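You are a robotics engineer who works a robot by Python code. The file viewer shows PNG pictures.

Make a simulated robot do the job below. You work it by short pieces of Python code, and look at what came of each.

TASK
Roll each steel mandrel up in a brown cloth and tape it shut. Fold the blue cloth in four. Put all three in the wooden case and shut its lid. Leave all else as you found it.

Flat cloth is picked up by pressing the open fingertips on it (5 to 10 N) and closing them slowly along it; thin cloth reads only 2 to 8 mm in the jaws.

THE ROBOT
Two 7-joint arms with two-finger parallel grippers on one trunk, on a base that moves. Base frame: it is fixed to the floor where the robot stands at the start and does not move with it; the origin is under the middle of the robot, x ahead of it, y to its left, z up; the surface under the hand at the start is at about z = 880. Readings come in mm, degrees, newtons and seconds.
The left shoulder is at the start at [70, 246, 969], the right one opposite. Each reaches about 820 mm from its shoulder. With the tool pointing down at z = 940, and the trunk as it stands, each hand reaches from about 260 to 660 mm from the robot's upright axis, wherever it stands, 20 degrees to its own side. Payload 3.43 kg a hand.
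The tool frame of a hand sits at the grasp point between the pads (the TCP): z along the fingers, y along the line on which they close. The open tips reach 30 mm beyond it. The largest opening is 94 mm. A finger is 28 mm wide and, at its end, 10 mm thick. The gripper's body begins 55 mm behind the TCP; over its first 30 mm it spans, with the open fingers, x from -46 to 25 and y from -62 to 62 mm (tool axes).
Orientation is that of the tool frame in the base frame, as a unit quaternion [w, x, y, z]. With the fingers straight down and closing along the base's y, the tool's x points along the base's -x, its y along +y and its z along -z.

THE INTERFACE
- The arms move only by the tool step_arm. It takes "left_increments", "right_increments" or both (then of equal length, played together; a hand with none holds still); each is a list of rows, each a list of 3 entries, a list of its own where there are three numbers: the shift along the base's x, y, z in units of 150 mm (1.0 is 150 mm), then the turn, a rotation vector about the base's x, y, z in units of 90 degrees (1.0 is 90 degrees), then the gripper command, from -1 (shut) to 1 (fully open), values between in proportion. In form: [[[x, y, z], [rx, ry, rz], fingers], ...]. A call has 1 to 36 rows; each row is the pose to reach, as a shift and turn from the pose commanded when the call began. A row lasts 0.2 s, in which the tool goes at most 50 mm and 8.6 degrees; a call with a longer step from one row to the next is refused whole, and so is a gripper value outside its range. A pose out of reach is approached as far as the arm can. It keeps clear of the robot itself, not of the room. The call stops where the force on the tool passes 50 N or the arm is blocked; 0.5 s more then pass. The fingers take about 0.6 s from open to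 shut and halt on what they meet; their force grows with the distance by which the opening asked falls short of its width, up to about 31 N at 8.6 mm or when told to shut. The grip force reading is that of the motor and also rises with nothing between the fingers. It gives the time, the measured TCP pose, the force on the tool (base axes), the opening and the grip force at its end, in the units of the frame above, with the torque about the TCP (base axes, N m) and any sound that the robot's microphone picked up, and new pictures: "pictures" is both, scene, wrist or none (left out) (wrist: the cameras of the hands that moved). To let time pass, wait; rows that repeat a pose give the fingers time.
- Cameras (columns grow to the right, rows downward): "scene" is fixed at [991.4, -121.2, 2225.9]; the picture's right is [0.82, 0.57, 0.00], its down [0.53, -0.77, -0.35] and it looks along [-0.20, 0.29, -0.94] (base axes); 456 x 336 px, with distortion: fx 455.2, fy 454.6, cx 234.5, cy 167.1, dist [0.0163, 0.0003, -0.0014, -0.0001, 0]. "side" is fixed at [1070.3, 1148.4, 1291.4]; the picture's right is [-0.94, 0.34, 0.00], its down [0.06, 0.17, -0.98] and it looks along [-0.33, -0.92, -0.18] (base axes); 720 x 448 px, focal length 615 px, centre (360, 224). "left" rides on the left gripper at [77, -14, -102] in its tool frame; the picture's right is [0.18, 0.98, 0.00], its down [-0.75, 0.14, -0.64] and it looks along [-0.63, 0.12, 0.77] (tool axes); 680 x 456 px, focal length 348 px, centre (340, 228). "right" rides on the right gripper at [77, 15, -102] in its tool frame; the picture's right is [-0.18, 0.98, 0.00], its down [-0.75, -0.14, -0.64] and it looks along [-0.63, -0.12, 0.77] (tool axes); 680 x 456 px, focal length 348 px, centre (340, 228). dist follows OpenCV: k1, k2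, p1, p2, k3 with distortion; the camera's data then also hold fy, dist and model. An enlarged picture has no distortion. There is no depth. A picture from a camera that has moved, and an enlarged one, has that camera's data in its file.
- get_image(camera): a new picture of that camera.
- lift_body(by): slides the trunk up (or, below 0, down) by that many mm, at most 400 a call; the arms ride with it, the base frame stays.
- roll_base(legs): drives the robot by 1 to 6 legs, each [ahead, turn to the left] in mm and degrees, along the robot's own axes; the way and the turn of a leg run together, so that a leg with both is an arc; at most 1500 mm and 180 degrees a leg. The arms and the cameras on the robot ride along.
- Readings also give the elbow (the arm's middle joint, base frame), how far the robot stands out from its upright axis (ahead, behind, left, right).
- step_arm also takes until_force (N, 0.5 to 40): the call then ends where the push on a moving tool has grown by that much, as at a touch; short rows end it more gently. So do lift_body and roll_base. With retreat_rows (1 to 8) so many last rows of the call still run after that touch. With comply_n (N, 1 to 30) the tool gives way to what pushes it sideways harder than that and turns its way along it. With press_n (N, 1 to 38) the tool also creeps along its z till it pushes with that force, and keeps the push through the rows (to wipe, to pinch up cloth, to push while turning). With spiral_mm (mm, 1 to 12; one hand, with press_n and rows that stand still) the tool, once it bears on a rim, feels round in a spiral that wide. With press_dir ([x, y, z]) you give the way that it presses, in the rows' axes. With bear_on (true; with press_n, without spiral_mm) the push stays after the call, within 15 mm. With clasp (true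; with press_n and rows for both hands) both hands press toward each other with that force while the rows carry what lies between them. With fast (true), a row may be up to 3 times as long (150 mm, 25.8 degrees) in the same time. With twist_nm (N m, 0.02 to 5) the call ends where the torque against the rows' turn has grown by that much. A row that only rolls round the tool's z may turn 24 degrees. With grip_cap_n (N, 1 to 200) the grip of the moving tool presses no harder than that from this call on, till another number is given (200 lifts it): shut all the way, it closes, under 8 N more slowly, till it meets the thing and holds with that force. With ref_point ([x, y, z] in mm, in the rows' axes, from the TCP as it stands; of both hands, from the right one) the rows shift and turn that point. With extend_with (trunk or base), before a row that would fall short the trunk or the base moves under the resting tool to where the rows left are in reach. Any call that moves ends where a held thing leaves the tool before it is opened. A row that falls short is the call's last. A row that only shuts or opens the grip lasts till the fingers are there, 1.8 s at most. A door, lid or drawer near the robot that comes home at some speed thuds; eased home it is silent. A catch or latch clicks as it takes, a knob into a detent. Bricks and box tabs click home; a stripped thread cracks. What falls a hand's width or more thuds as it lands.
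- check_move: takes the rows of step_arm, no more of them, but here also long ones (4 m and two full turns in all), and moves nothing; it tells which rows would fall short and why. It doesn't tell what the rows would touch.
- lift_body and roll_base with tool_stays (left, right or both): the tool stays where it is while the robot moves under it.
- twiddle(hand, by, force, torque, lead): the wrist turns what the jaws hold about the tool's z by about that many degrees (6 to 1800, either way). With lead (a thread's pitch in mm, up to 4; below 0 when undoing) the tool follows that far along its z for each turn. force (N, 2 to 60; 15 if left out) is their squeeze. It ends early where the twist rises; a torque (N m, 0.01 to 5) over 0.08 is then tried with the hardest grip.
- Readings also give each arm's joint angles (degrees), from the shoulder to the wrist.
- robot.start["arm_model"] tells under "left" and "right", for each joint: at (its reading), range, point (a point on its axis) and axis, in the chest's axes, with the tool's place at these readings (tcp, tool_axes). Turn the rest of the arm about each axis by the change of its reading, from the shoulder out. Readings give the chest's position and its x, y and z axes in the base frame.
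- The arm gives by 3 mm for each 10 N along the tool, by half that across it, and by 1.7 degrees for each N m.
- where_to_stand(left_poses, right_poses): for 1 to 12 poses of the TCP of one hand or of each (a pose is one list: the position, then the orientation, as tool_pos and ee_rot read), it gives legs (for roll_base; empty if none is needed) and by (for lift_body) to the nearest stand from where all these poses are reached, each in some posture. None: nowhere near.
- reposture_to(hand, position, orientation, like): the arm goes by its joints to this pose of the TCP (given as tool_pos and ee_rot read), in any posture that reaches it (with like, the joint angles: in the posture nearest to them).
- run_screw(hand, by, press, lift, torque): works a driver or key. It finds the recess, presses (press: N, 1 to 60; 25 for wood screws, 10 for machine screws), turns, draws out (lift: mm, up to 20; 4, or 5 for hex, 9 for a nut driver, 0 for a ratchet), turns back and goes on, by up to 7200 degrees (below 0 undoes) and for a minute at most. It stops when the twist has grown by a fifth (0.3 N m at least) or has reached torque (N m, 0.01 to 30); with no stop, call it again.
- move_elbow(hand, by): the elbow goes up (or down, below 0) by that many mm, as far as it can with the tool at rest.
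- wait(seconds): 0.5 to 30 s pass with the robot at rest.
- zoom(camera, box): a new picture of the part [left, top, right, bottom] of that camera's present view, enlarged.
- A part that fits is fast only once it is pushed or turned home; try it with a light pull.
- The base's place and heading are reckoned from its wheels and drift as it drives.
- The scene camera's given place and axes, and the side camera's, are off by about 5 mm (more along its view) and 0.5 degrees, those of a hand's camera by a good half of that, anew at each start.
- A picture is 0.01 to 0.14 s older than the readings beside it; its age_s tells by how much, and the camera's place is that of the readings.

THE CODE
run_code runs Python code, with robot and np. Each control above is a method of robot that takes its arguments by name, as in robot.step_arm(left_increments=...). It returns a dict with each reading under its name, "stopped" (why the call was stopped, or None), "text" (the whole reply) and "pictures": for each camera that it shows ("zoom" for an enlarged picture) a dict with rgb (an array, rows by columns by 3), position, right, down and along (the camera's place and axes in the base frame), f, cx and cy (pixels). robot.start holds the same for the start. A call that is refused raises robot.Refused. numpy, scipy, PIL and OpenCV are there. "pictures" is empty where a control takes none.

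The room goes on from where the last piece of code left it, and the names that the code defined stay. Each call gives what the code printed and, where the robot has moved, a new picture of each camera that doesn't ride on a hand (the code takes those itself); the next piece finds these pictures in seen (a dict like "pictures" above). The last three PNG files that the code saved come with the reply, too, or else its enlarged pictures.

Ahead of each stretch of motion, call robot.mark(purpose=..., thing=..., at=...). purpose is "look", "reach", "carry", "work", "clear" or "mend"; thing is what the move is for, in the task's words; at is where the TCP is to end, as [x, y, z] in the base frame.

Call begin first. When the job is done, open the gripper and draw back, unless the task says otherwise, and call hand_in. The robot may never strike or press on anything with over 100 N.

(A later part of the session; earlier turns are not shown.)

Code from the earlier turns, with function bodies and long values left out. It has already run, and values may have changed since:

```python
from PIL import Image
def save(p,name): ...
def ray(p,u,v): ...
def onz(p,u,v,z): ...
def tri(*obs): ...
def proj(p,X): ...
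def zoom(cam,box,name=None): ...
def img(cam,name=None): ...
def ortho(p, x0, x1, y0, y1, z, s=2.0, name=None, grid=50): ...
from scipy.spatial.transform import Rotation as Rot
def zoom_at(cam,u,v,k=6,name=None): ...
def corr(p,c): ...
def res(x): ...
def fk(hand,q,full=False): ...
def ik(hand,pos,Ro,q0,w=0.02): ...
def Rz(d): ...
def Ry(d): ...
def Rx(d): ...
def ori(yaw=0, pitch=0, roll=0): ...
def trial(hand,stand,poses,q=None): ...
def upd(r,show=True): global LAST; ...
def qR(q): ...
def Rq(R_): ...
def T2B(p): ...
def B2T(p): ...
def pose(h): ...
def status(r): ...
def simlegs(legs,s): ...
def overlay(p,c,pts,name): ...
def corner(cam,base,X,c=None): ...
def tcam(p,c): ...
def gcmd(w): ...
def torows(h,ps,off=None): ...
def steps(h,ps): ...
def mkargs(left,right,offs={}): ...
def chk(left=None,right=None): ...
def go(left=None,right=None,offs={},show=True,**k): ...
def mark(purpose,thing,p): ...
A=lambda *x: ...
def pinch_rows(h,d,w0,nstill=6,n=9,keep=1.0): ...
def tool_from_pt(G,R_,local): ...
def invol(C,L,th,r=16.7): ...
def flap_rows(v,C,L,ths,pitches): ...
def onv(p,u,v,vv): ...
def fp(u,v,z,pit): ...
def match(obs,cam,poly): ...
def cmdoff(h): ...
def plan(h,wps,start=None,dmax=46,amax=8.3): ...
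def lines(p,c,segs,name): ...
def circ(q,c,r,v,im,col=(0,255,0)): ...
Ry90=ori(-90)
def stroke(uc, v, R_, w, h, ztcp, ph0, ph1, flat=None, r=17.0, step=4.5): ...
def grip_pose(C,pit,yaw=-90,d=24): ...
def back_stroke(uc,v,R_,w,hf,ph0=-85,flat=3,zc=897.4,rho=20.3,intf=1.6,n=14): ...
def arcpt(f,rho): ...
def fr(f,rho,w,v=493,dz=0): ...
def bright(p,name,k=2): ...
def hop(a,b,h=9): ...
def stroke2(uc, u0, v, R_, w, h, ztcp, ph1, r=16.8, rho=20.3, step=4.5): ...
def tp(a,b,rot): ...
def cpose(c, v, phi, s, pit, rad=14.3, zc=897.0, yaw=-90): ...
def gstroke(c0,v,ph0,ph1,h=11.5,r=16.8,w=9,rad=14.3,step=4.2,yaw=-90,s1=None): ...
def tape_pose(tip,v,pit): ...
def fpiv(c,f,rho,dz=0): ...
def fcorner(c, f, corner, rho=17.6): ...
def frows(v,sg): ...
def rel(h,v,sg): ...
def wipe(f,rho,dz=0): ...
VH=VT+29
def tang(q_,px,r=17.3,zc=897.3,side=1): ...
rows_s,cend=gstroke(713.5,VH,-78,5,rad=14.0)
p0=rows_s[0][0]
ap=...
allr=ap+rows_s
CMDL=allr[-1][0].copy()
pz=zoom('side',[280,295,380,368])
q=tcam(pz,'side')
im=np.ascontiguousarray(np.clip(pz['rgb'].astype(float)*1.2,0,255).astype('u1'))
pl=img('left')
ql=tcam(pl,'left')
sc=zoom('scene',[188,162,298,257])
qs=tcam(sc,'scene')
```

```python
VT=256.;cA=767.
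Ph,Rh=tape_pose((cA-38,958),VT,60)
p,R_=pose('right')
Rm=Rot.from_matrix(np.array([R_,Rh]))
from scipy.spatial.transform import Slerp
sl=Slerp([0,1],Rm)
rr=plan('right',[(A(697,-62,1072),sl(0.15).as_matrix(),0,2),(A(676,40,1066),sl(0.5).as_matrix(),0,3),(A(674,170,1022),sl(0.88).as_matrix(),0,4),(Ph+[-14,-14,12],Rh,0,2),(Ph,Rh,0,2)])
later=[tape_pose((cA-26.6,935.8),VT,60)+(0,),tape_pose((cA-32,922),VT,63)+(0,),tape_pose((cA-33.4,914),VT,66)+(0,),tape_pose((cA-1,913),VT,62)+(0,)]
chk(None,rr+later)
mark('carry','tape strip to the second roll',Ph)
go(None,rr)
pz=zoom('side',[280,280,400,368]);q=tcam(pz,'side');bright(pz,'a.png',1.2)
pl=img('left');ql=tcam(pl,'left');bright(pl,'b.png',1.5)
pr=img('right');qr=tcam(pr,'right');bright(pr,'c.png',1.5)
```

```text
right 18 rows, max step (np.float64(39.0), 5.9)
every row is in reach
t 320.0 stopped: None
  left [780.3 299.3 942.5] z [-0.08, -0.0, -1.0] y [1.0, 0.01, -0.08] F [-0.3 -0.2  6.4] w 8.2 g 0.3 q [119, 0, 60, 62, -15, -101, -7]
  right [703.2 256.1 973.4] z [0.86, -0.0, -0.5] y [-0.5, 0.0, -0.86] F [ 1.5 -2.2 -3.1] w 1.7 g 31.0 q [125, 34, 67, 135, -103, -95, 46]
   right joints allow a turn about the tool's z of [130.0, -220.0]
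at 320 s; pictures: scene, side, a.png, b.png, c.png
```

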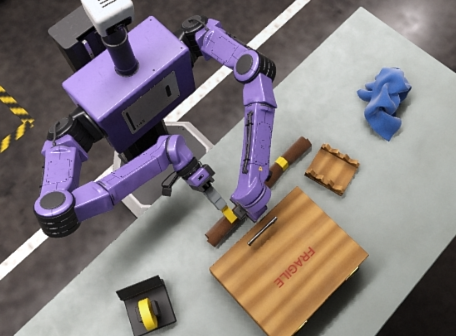

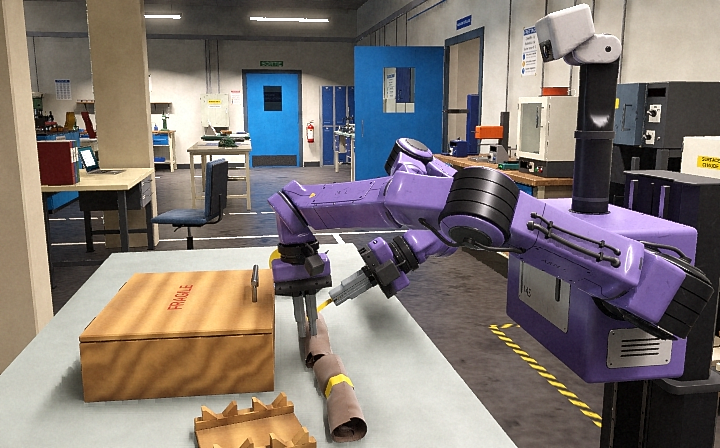

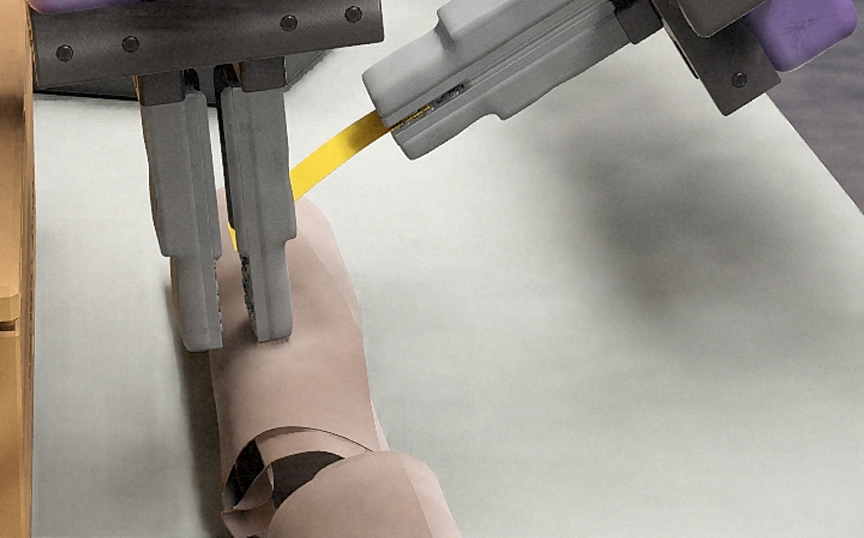

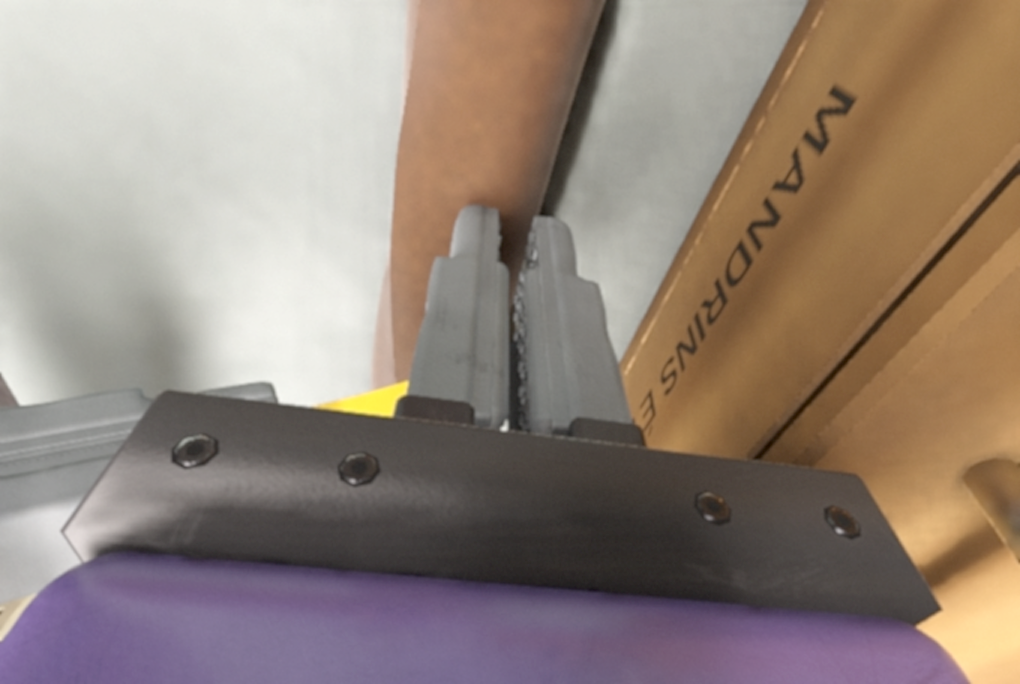

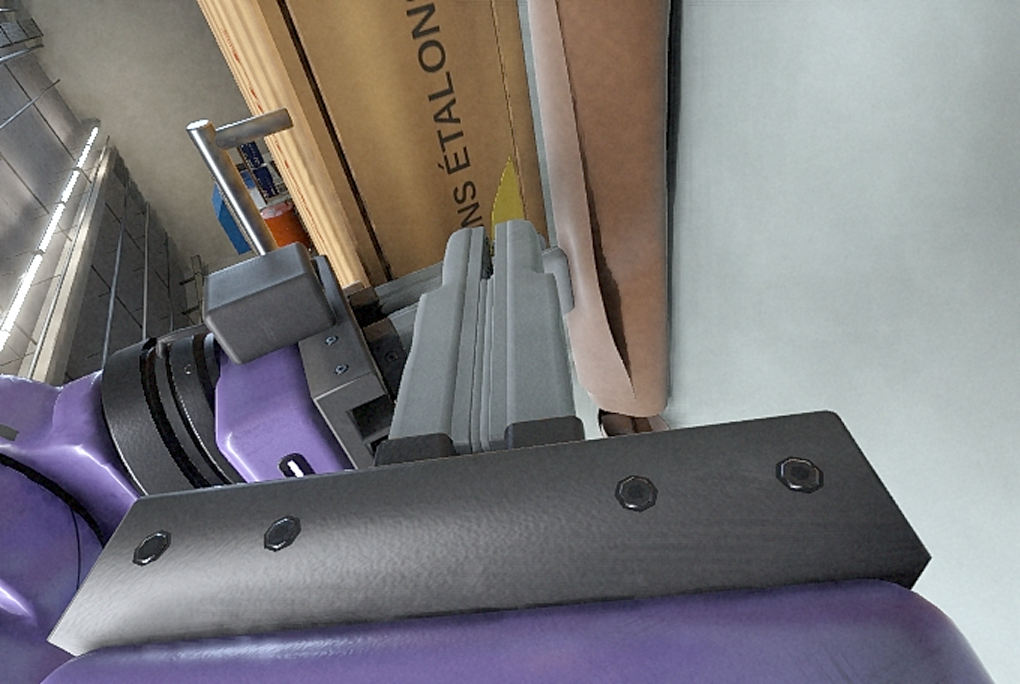

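```python
print('tip near corner',onv(q,236/1.2,249/1.2,268).round(1),'root',onv(q,392/1.2,130/1.2,268).round(1), 'mid',onv(q,295/1.2,203/1.2,268).round(1))
print('tip right corner',onv(qr,511/1.5,153/1.5,243).round(1))
# tail edge: from the right camera, intersect with rays of the left camera
E_r=[(556,0),(576,130),(596,250),(612,330),(632,397)]
E_l=[(413,20),(399,150),(390,260),(392,350),(398,400)]
def line_pts(qq,P,k,z): return np.array([onz(qq,x/k,y/k,z) for x,y in P])
for z in (903,907,911,915):
    a=line_pts(qr,E_r,1.5,z);b=line_pts(ql,E_l,1.5,z)
    a=a[np.argsort(a[:,1])];b=b[np.argsort(b[:,1])]
    print(z,[ (v,round(np.interp(v,a[:,1],a[:,0]),1),round(np.interp(v,b[:,1],b[:,0]),1)) for v in (240,256,272,300)])
for px in[(366,140),(384,70),(402,5)]:print('front',tang(ql,px))
```

```text
tip near corner [774.9 268.  926.1] root [728.9 268.  959.3] mid [757.6 268.  939. ]
tip right corner [773.8 243.  926.9]
903 [(240, np.float64(767.3), np.float64(744.9)), (256, np.float64(765.6), np.float64(743.6)), (272, np.float64(763.9), np.float64(742.6)), (300, np.float64(760.3), np.float64(742.5))]
907 [(240, np.float64(761.1), np.float64(746.3)), (256, np.float64(759.4), np.float64(744.7)), (272, np.float64(757.6), np.float64(743.7)), (300, np.float64(753.8), np.float64(743.3))]
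911 [(240, np.float64(754.8), np.float64(747.7)), (256, np.float64(753.1), np.float64(745.8)), (272, np.float64(751.4), np.float64(744.8)), (300, np.float64(747.3), np.float64(744.2))]
915 [(240, np.float64(748.6), np.float64(749.0)), (256, np.float64(746.8), np.float64(746.9)), (272, np.float64(745.1), np.float64(745.9)), (300, np.float64(740.8), np.float64(745.0))]
front (np.float64(770.5), array([787.8, 308. , 898.8]))
front (np.float64(770.5), array([787.7, 338.3, 898.8]))
front (np.float64(770.9), array([788.1, 360.6, 898.9]))
at 320 s; pictures: none, as the robot has not moved
```

```python
cA=768.
seq=[((cA-32,947),60),((cA-27.5,939),60),((cA-26.6,934.5),60),((cA-28.5,930.5),61),((cA-30.6,926),62.5),((cA-32,921.5),64),((cA-32.8,917.5),66),((cA-33,916),66)]
rr=[tape_pose(t,VT,pp)+(0,) for t,pp in seq]
mark('work','lay the tape on the second roll',rr[-1][0])
go(None,rr)
pz=zoom('side',[280,290,380,360]);q=tcam(pz,'side');bright(pz,'a.png',1.2)
pl=img('left');ql=tcam(pl,'left');bright(pl,'b.png',1.5)
pr=img('right');qr=tcam(pr,'right');bright(pr,'c.png',1.5)
```

```text
t 322.3 stopped: None
  left [780.4 299.6 942.5] z [-0.08, -0.0, -1.0] y [1.0, 0.0, -0.08] F [-0.3 -0.2  6.3] w 8.2 g 0.1 q [118, 0, 60, 62, -15, -101, -7]
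  right [707.5 256.  927.8] z [0.91, 0.0, -0.41] y [-0.41, -0.01, -0.91] F [ 2.  -2.5 -3.8] w 1.7 g 30.9 q [118, 31, 60, 136, -117, -100, 57]
   right joints allow a turn about the tool's z of [180.0, -260.0]
at 322 s; pictures: scene, side, a.png, b.png, c.png
```

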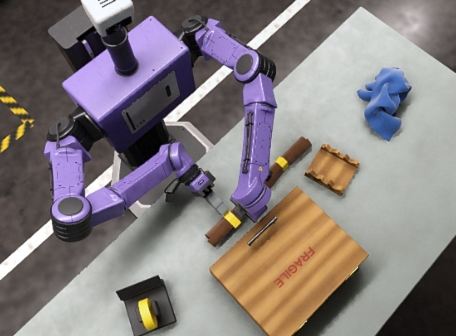

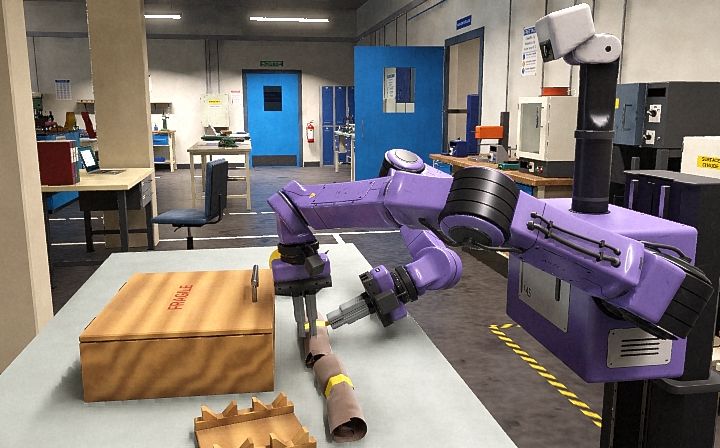

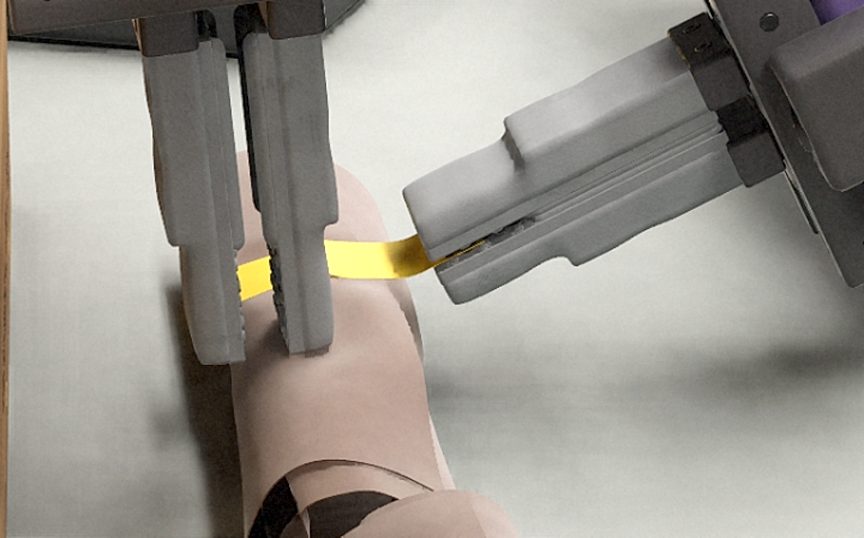

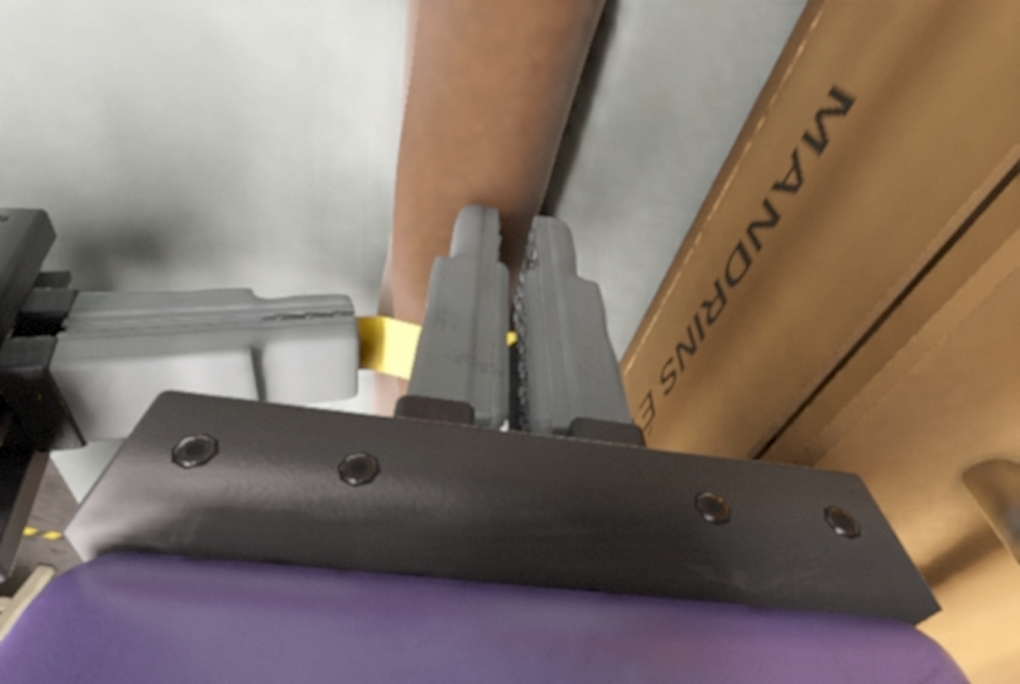

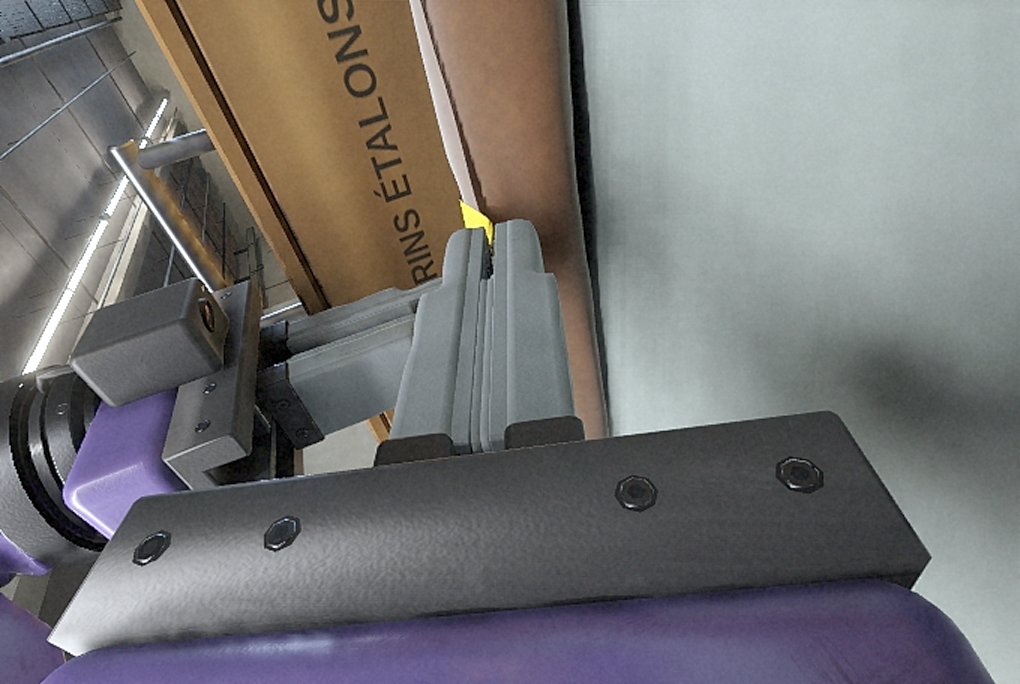

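```python
rr=plan('left',[(A(780,297,950),ori(-90,-4),9,1),(A(771,277,953),ori(-90,-2),9,2),(A(761,VT+1,951),Ry90,9,2),(A(760.5,VT,945),Ry90,9,1),(A(760.5,VT,941),Ry90,9,2)])
mark('work','press the tape on the second roll',rr[-1][0])
go(rr,offs={'left':A(0,0,CMDL[2]-pose('left')[0][2])});CMDL=rr[-1][0].copy()
pz=zoom('side',[280,295,380,368]);q=tcam(pz,'side');im=np.ascontiguousarray(np.clip(pz['rgb'].astype(float)*1.2,0,255).astype('u1'))
circ(q,(768,897),16,346,im)
Image.fromarray(im).save('a.png')
pl=img('left');ql=tcam(pl,'left');bright(pl,'b.png',1.5)
```

```text
t 324.2 stopped: None
  left [760.4 255.7 943.7] z [-0.0, 0.0, -1.0] y [1.0, -0.0, -0.0] F [0.3 0.9 6.3] w 8.2 g 0.0 q [121, -5, 60, 63, -18, -95, -4]
  right [707.2 256.1 928.2] z [0.91, 0.0, -0.41] y [-0.41, -0.01, -0.91] F [ 1.1 -2.6 -2.7] w 1.7 g 31.0 q [118, 31, 60, 136, -117, -100, 57]
   left joints allow a turn about the tool's z of [210.0, -120.0]
at 324 s; pictures: scene, side, a.png, b.png
```

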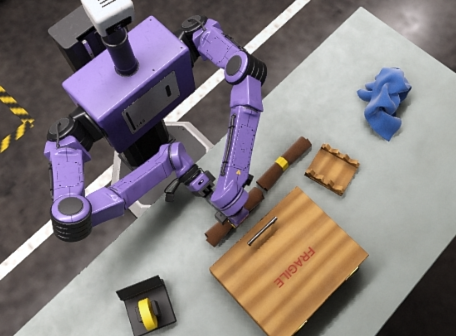

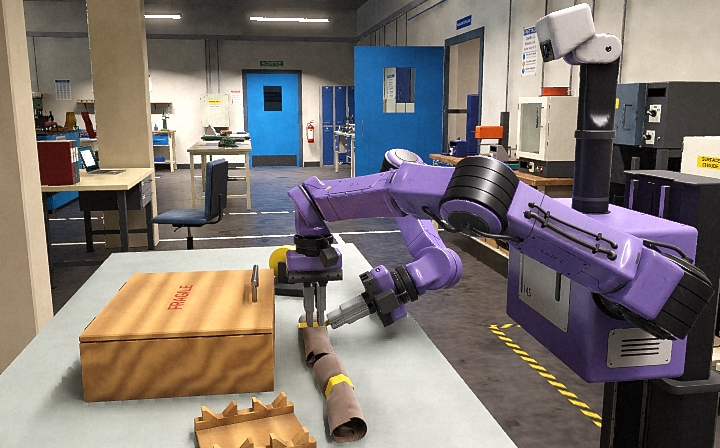

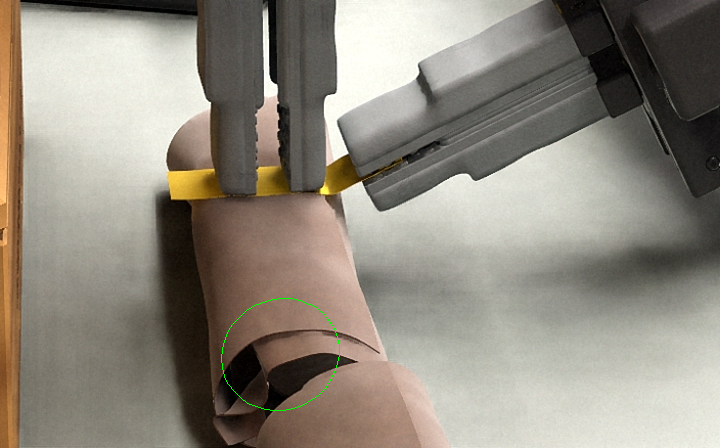

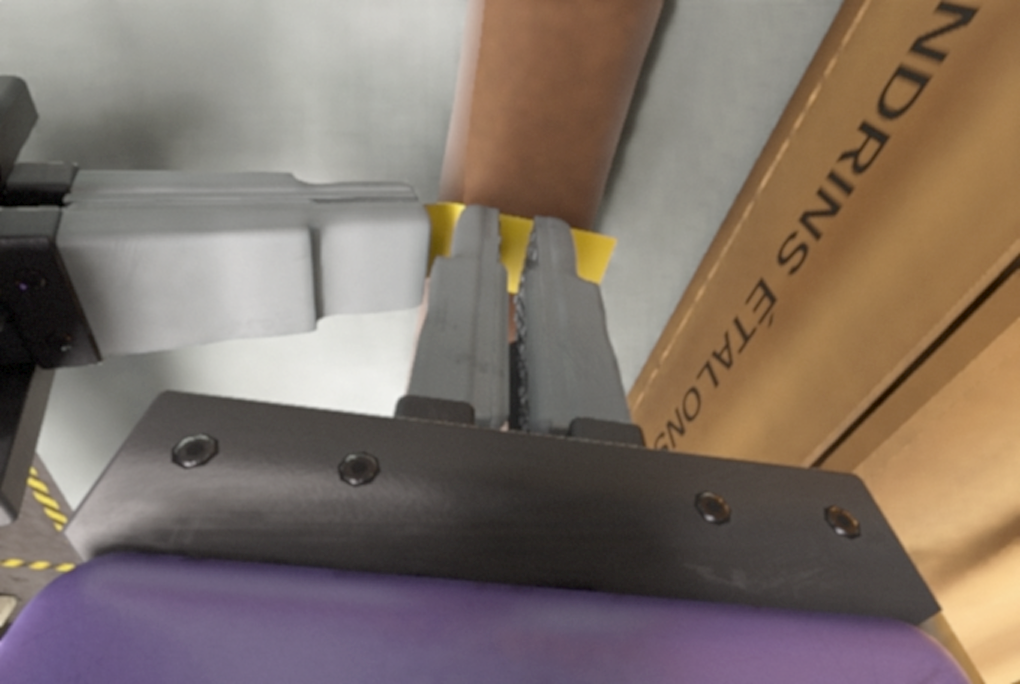

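```python
for px in[(399,150),(418,80),(438,5)]:print('front',tang(ql,px))
for px in[(294,135),(305,60),(313,5)]:print('back',tang(ql,px,side=-1))
pL,RL=pose('left');pR,RR=pose('right')
N=12;L=[];Rr=[]
for k in np.linspace(0,1,N+1)[1:]:
    d=32*(k-0.6*np.sin(2*np.pi*k)/(2*np.pi))
    L.append((pL+[d,0,-0.6*k],RL,9))
    Rr.append(tape_pose((734.6+d+0.6*k,916+0.8*k),VT,66-5*k)+(0,))
print(Rr[0][0],pR)
mark('work','roll the seam up under the tape',L[-1][0])
go(L,Rr)
pz=zoom('side',[270,295,370,368]);q=tcam(pz,'side');im=np.ascontiguousarray(np.clip(pz['rgb'].astype(float)*1.2,0,255).astype('u1'))
circ(q,(783,897),16,346,im)
Image.fromarray(im).save('a.png')
pl=img('left');ql=tcam(pl,'left');bright(pl,'b.png',1.5)
pr=img('right');qr=tcam(pr,'right');bright(pr,'c.png',1.5)
```

```text
front (np.float64(770.4), array([787.1, 263. , 901.9]))
front (np.float64(769.0), array([785.7, 293.9, 901.8]))
front (np.float64(767.7), array([784.4, 319.5, 901.6]))
back (np.float64(756.4), array([739.2, 259.7, 898.2]))
back (np.float64(757.5), array([740.3, 292. , 898.1]))
back (np.float64(758.2), array([740.9, 310.9, 898. ]))
[708.5 256.  928.5] [707.2 256.1 928.2]
t 327.0 stopped: None
  left [791.6 255.7 943.1] z [-0.0, 0.0, -1.0] y [1.0, -0.0, -0.0] F [-0.5  1.2  4.1] w 8.2 g 0.2 q [117, -9, 59, 51, -16, -100, -8]
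  right [739.8 256.  933.2] z [0.88, 0.0, -0.47] y [-0.47, -0.0, -0.88] F [-2.1 -4.   2.1] w 1.7 g 31.3 q [118, 32, 62, 129, -115, -91, 46]
   left joints allow a turn about the tool's z of [200.0, -130.0]
   right joints allow a turn about the tool's z of [200.0, -250.0]
at 328 s; pictures: scene, side, a.png, b.png, c.png
```

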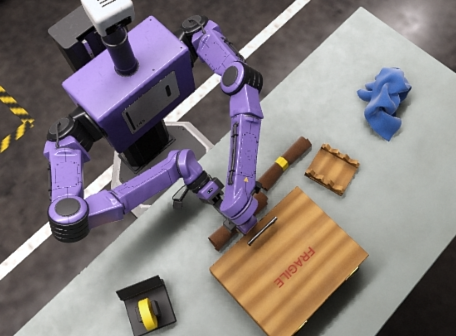

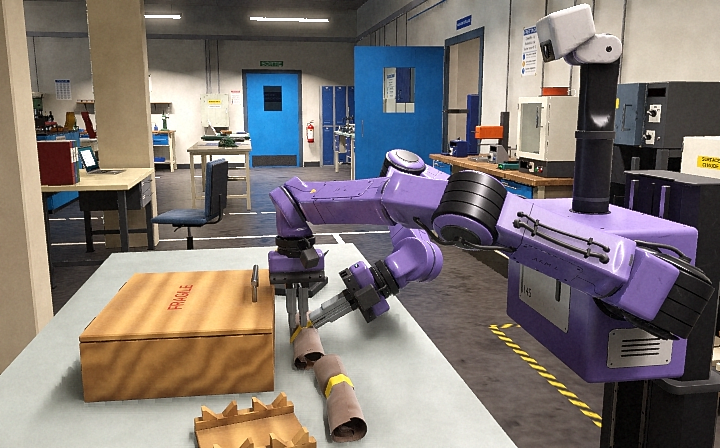

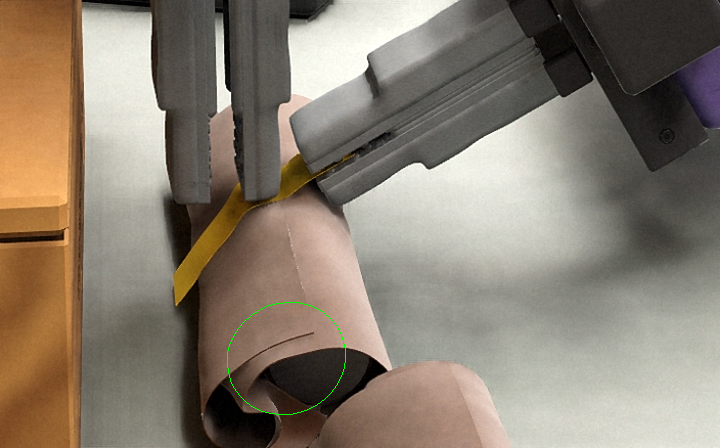

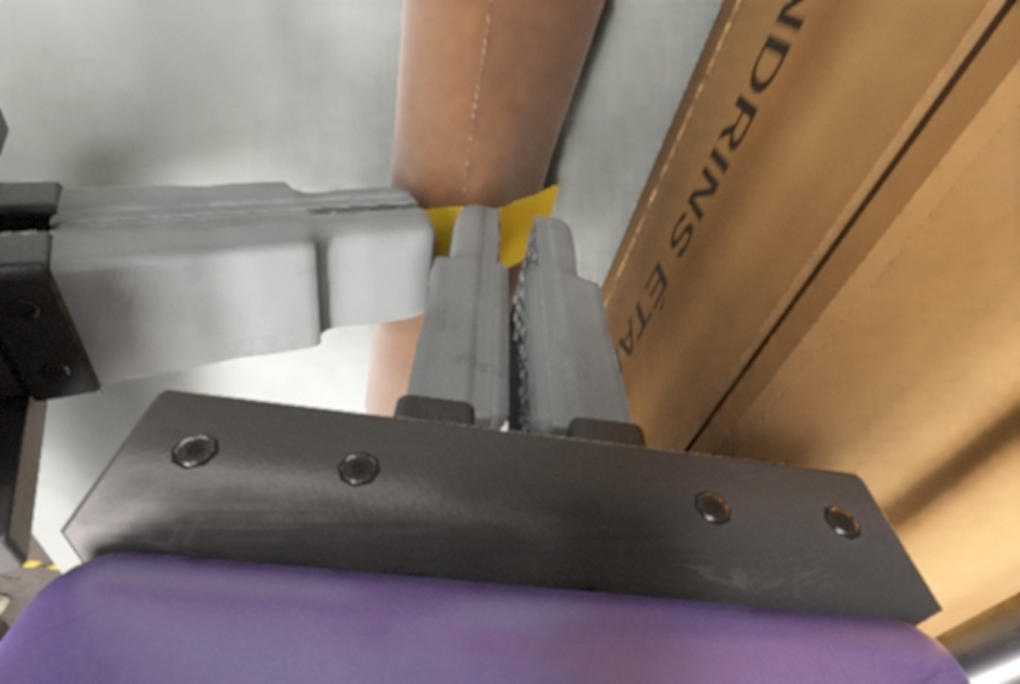

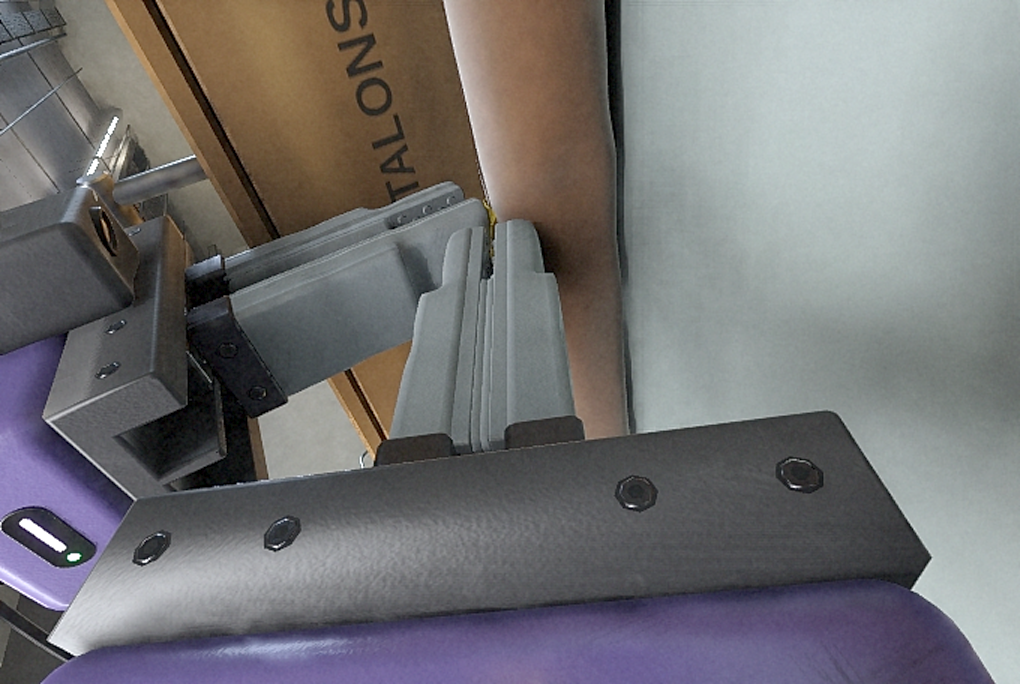

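```python
pL,RL=pose('left');pR,RR=pose('right')
def Epose(E,p,w):
    t=(E[0]-w/2*np.cos(np.radians(p)),E[1]-w/2*np.sin(np.radians(p)))
    return tape_pose(t,VT,p)+(w,)
L=[];Rr=[]
N=7
for k in np.linspace(0,1,N+1)[1:]:
    d=17*(k-0.6*np.sin(2*np.pi*k)/(2*np.pi))
    L.append((pL+[-d,0,0.3*min(1,2*k)],RL,9))
    Rr.append(Epose((766.4-d,919+0.5*k),61.5-3.5*k,0))
for E,p,w in [((748.2,916),57,0),((747.6,912.8),56,0),((747.2,911.5),55,12),((747,911),55,12),((746.1,908.6),54.5,12),((745.3,906.3),54,12)]:
    Rr.append(Epose(E,p,w));L.append(L[-1])
mark('work','wipe the tape down the back of the second roll',Rr[-1][0])
go(L,Rr,offs={'right':A(0.6,0,-1.6)})
pz=zoom('side',[275,295,375,368]);q=tcam(pz,'side');im=np.ascontiguousarray(np.clip(pz['rgb'].astype(float)*1.2,0,255).astype('u1'))
circ(q,(766,897),16,346,im)
Image.fromarray(im).save('a.png')
pl=img('left');ql=tcam(pl,'left');bright(pl,'b.png',1.5)
pr=img('right');qr=tcam(pr,'right');bright(pr,'c.png',1.5)
print(Rr[-1][0])
```

```text
t 331.5 stopped: None
  left [775.4 255.6 943.8] z [-0.0, 0.0, -1.0] y [1.0, -0.0, -0.0] F [-0.1  1.4  5.7] w 8.2 g 0.2 q [119, -6, 61, 58, -18, -98, -5]
  right [718.4 256.1 917.9] z [0.8, -0.0, -0.59] y [-0.59, 0.0, -0.8] F [ 1.5 -1.7 -2.4] w 12.5 g 0.0 q [119, 32, 63, 130, -107, -89, 44]
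   left joints allow a turn about the tool's z of [210.0, -120.0]
   right joints allow a turn about the tool's z of [130.0, -240.0]
[717.5 256.  919.1]
at 332 s; pictures: scene, side, a.png, b.png, c.png
```

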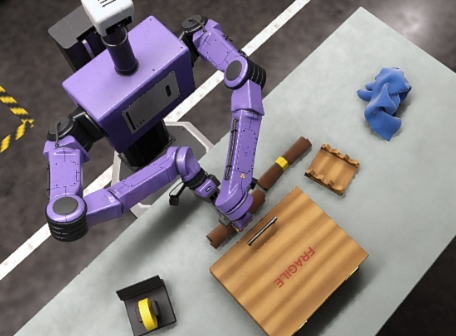

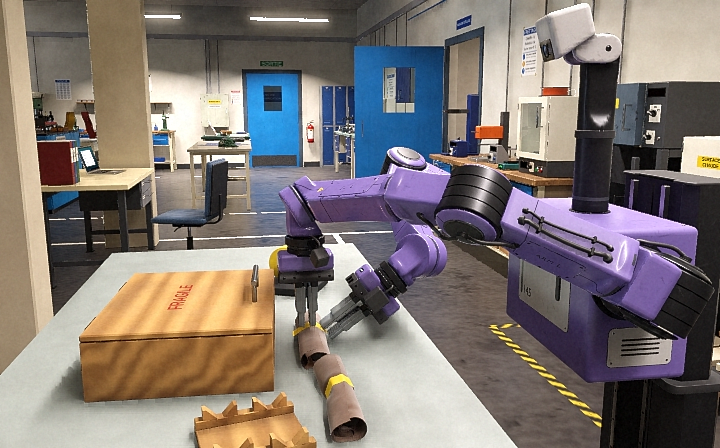

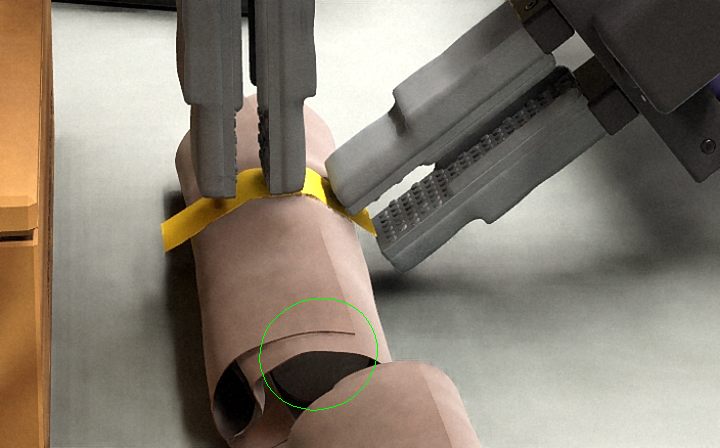

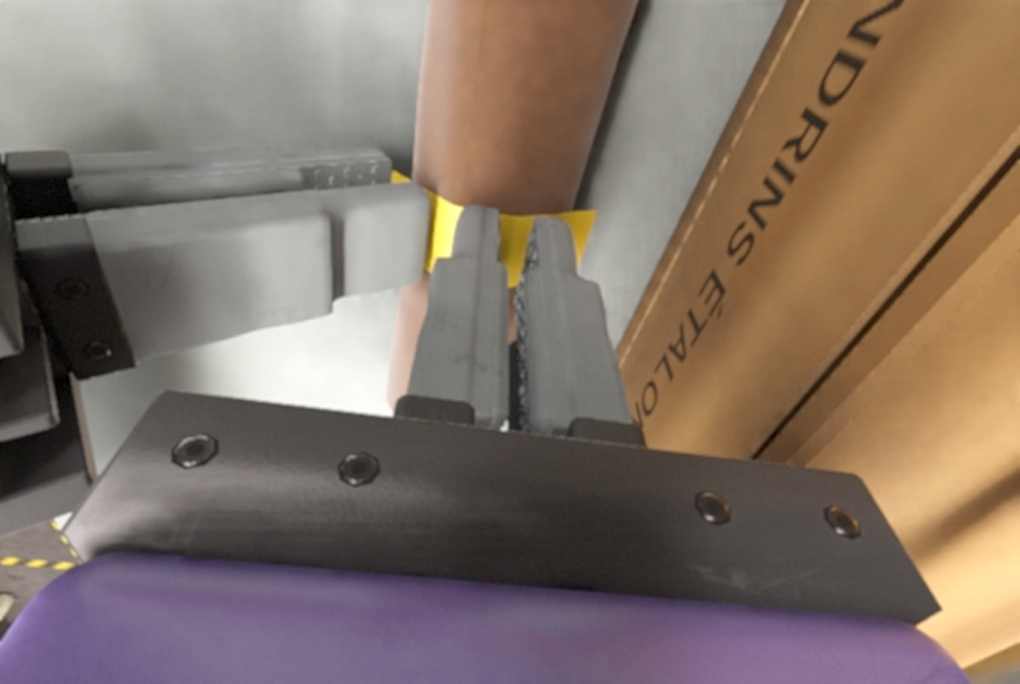

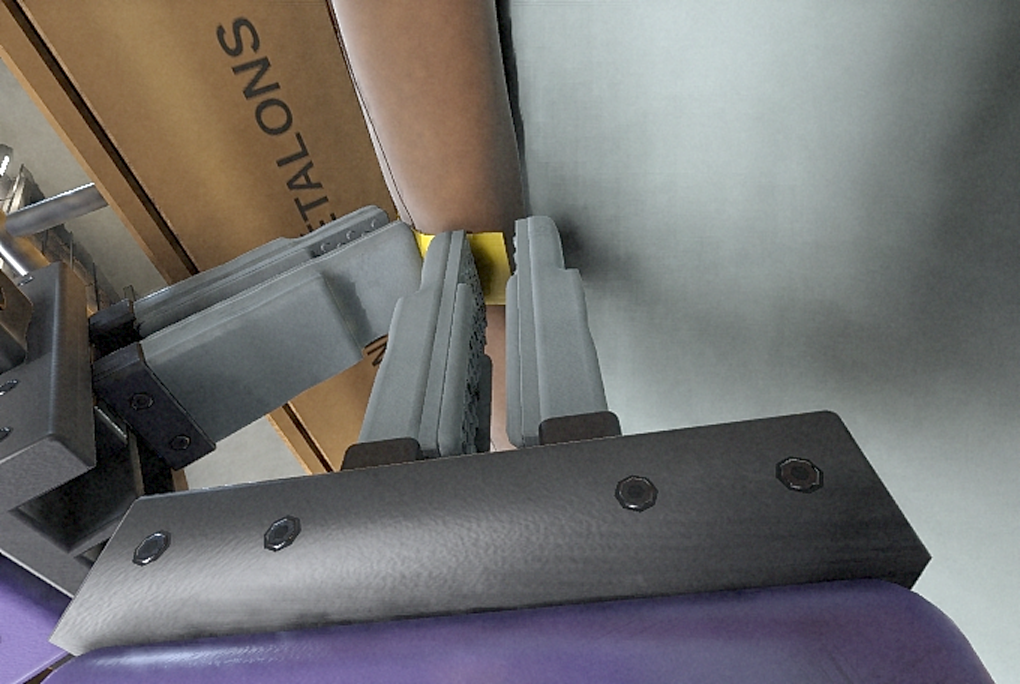

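```python
pR,RR=pose('right')
d=A(0.80,0,-0.5)/np.linalg.norm([0.8,0.5])
rr=[(pR+d*s,RR,12) for s in (1.5,3,4.2,5.2,6.2,7,7,7)]
mark('work','press the tape on the back of the second roll',rr[-1][0])
go(None,rr,until_force=7)
pz=zoom('side',[275,295,375,368]);q=tcam(pz,'side');bright(pz,'a.png',1.2)
```

```text
t 333.5 stopped: stopped in row 7 (right hand): the force on the tool changed by as much as was asked; the commanded pose now lies on the row's line, as far along as the tool got
  left [776.2 255.5 944. ] z [-0.0, 0.0, -1.0] y [1.0, -0.0, -0.0] F [0.7 1.2 1.4] w 8.2 g 0.0 q [119, -6, 61, 58, -18, -98, -5]
  right [722.2 255.8 916.6] z [0.81, -0.0, -0.59] y [-0.59, 0.01, -0.81] F [-1.2 -2.1  0.4] w 12.5 g 1.0 q [118, 33, 64, 130, -108, -89, 43]
   right joints allow a turn about the tool's z of [140.0, -240.0]
   stopped in row 7 (right hand) the force on the tool changed by as much as was asked; the commanded pose now lies on the row's line, as far along as the tool got
at 333 s; pictures: scene, side, a.png
```

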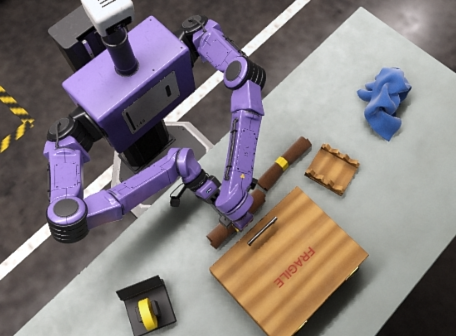

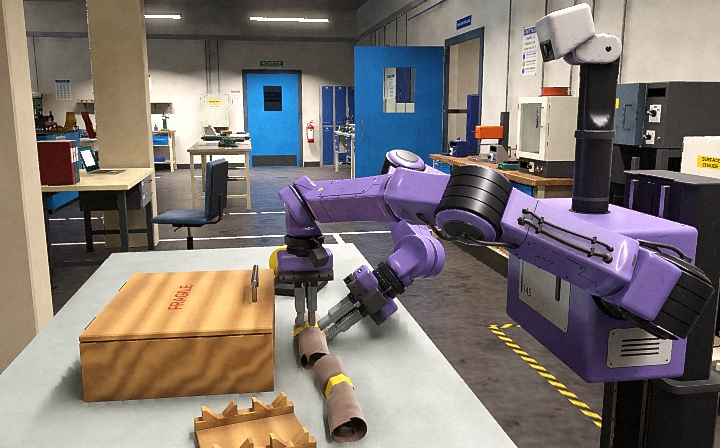

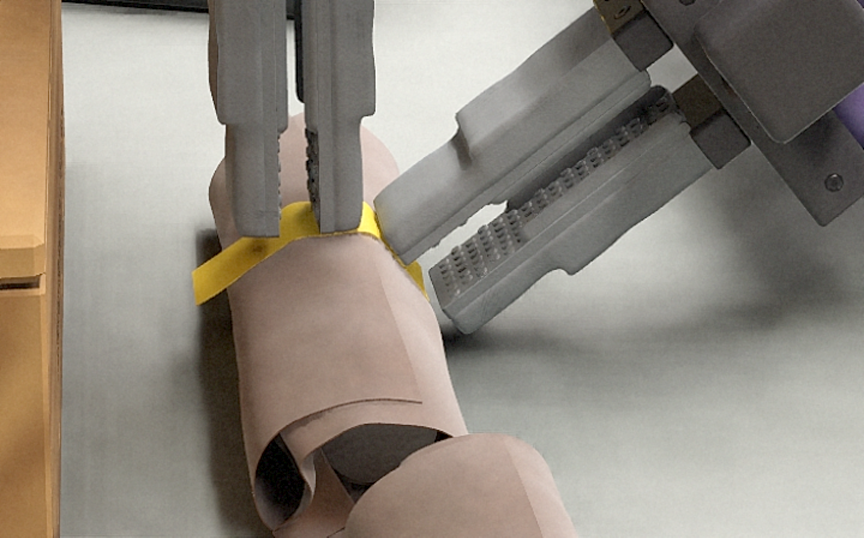

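```python
pL,RL=pose('left');pR,RR=pose('right')
zr=RR[:,2]
Rr=plan('right',[(pR-zr*6,RR,12,1),(pR-zr*22,RR,12,1),(pR-zr*50+[0,-10,5],RR,12,1),(A(640,150,1020),ori(70,35),20,4),(A(620,70,1060),ori(40,12),30,5)])
cA=765.5
L=[(pL+[0,0,-1.5],RL,9)]*3+[(A(775,VT,950),Ry90,9),(A(770,VT,953),Ry90,30),(A(cA+1,VT,953),Ry90,45),(A(cA+1,VT,949),Ry90,45),(A(cA+1,VT,942),Ry90,45),(A(cA+1,VT,935),Ry90,45),(A(cA+1,VT,928),Ry90,45),(A(cA+0.5,VT,922),Ry90,45),(A(cA,VT,918.5),Ry90,45),(A(cA,VT,918.5),Ry90,38),(A(cA,VT,918.5),Ry90,0)]
n=max(len(L),len(Rr));L+= [L[-1]]*(n-len(L));Rr+=[Rr[-1]]*(n-len(Rr))
chk(L,Rr)
mark('work','smooth the tape ends on the second roll',L[-1][0])
go(L,Rr)
pz=zoom('side',[275,295,375,368]);q=tcam(pz,'side');bright(pz,'a.png',1.2)
pl=img('left');ql=tcam(pl,'left');bright(pl,'b.png',1.5)
```

```text
left 14 rows, max step (np.float64(7.6), 0.3)
right 14 rows, max step (np.float64(32.8), 8.3)
every row is in reach
t 336.9 stopped: None
  left [765.9 256.2 917.3] z [-0.0, -0.0, -1.0] y [1.0, 0.0, -0.0] F [-0.4  0.5 -0.4] w 33.7 g 31.0 q [119, -5, 59, 64, -21, -92, -5]
  right [ 620.7   70.  1059.3] z [0.21, 0.0, -0.98] y [-0.63, 0.76, -0.13] F [ 0.6  0.6 -0.1] w 29.0 g 0.1 q [151, 67, 63, 123, -25, -118, 50]
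   left joints allow a turn about the tool's z of [210.0, -120.0]
   right joints allow a turn about the tool's z of [130.0, -260.0]
at 337 s; pictures: scene, side, a.png, b.png
```

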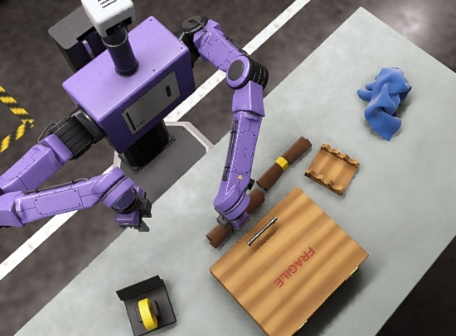

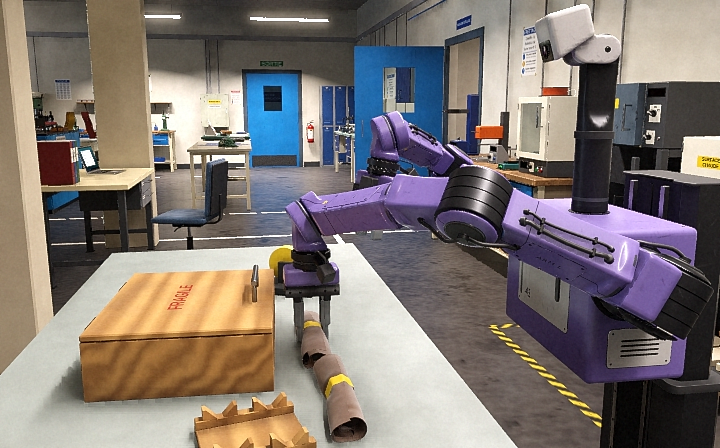

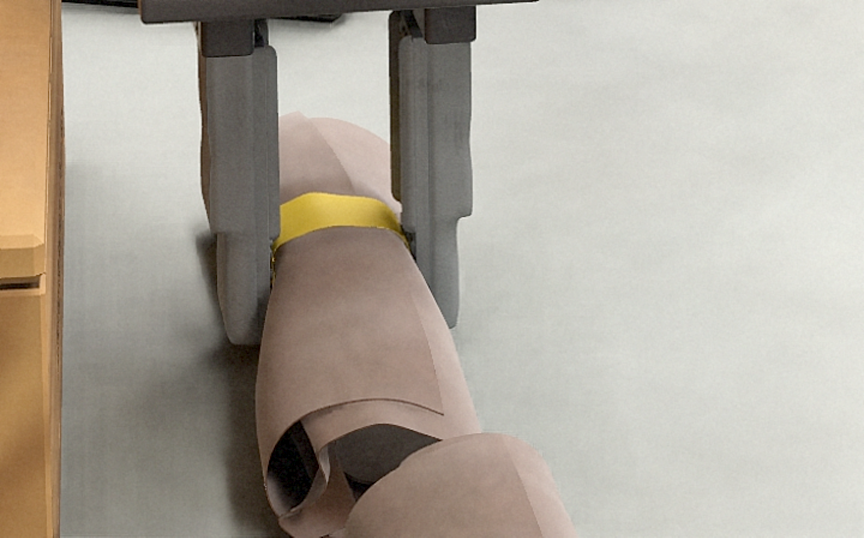

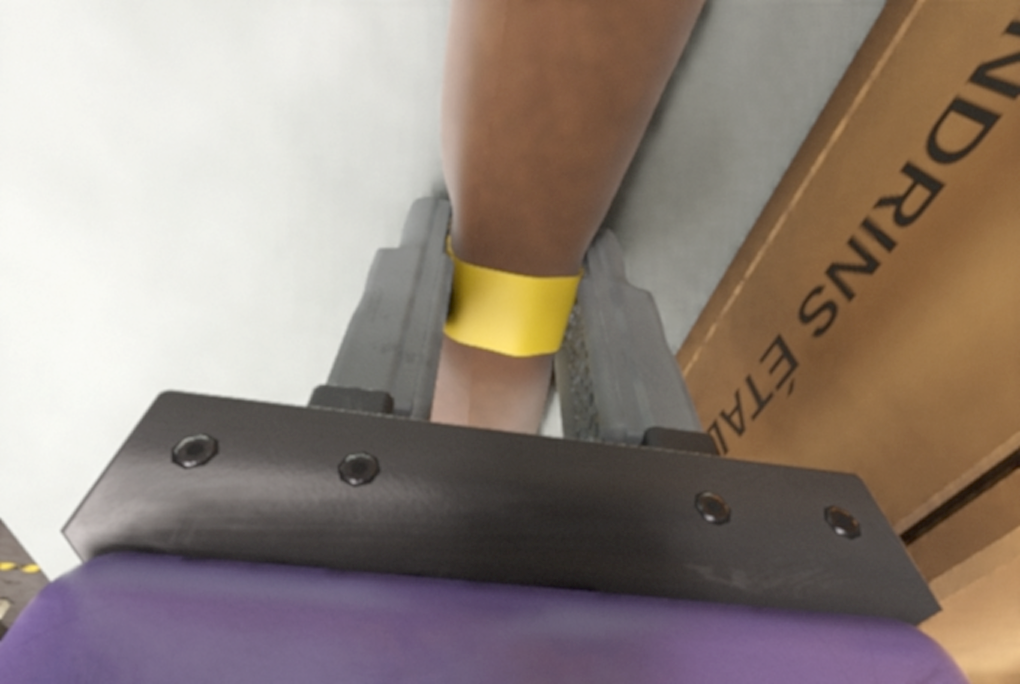

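```python
sc=zoom('scene',[340,58,430,150]);qs=tcam(sc,'scene');bright(sc,'a.png',2.2)
ortho(qs,700,1020,730,1080,895,3.0,'c.png',grid=50);
print(sc['rgb'].shape, qs['position'])
sd=img('side');qd=tcam(sd,'side');print(qd['position'],qd['along'],proj(qd,A(850,900,890)),proj(qd,A(760,790,890)),proj(qd,A(700,700,881)))
```

```text
(334, 456, 3) [ 997.3   38.2 2222.6]
[ 872.6 1308.5 1293.4] [-0.2 -1.  -0.2] [293.3 644.3] [377.9 534.2] [413.1 481.5]
at 337 s; pictures: a.png, c.png
```

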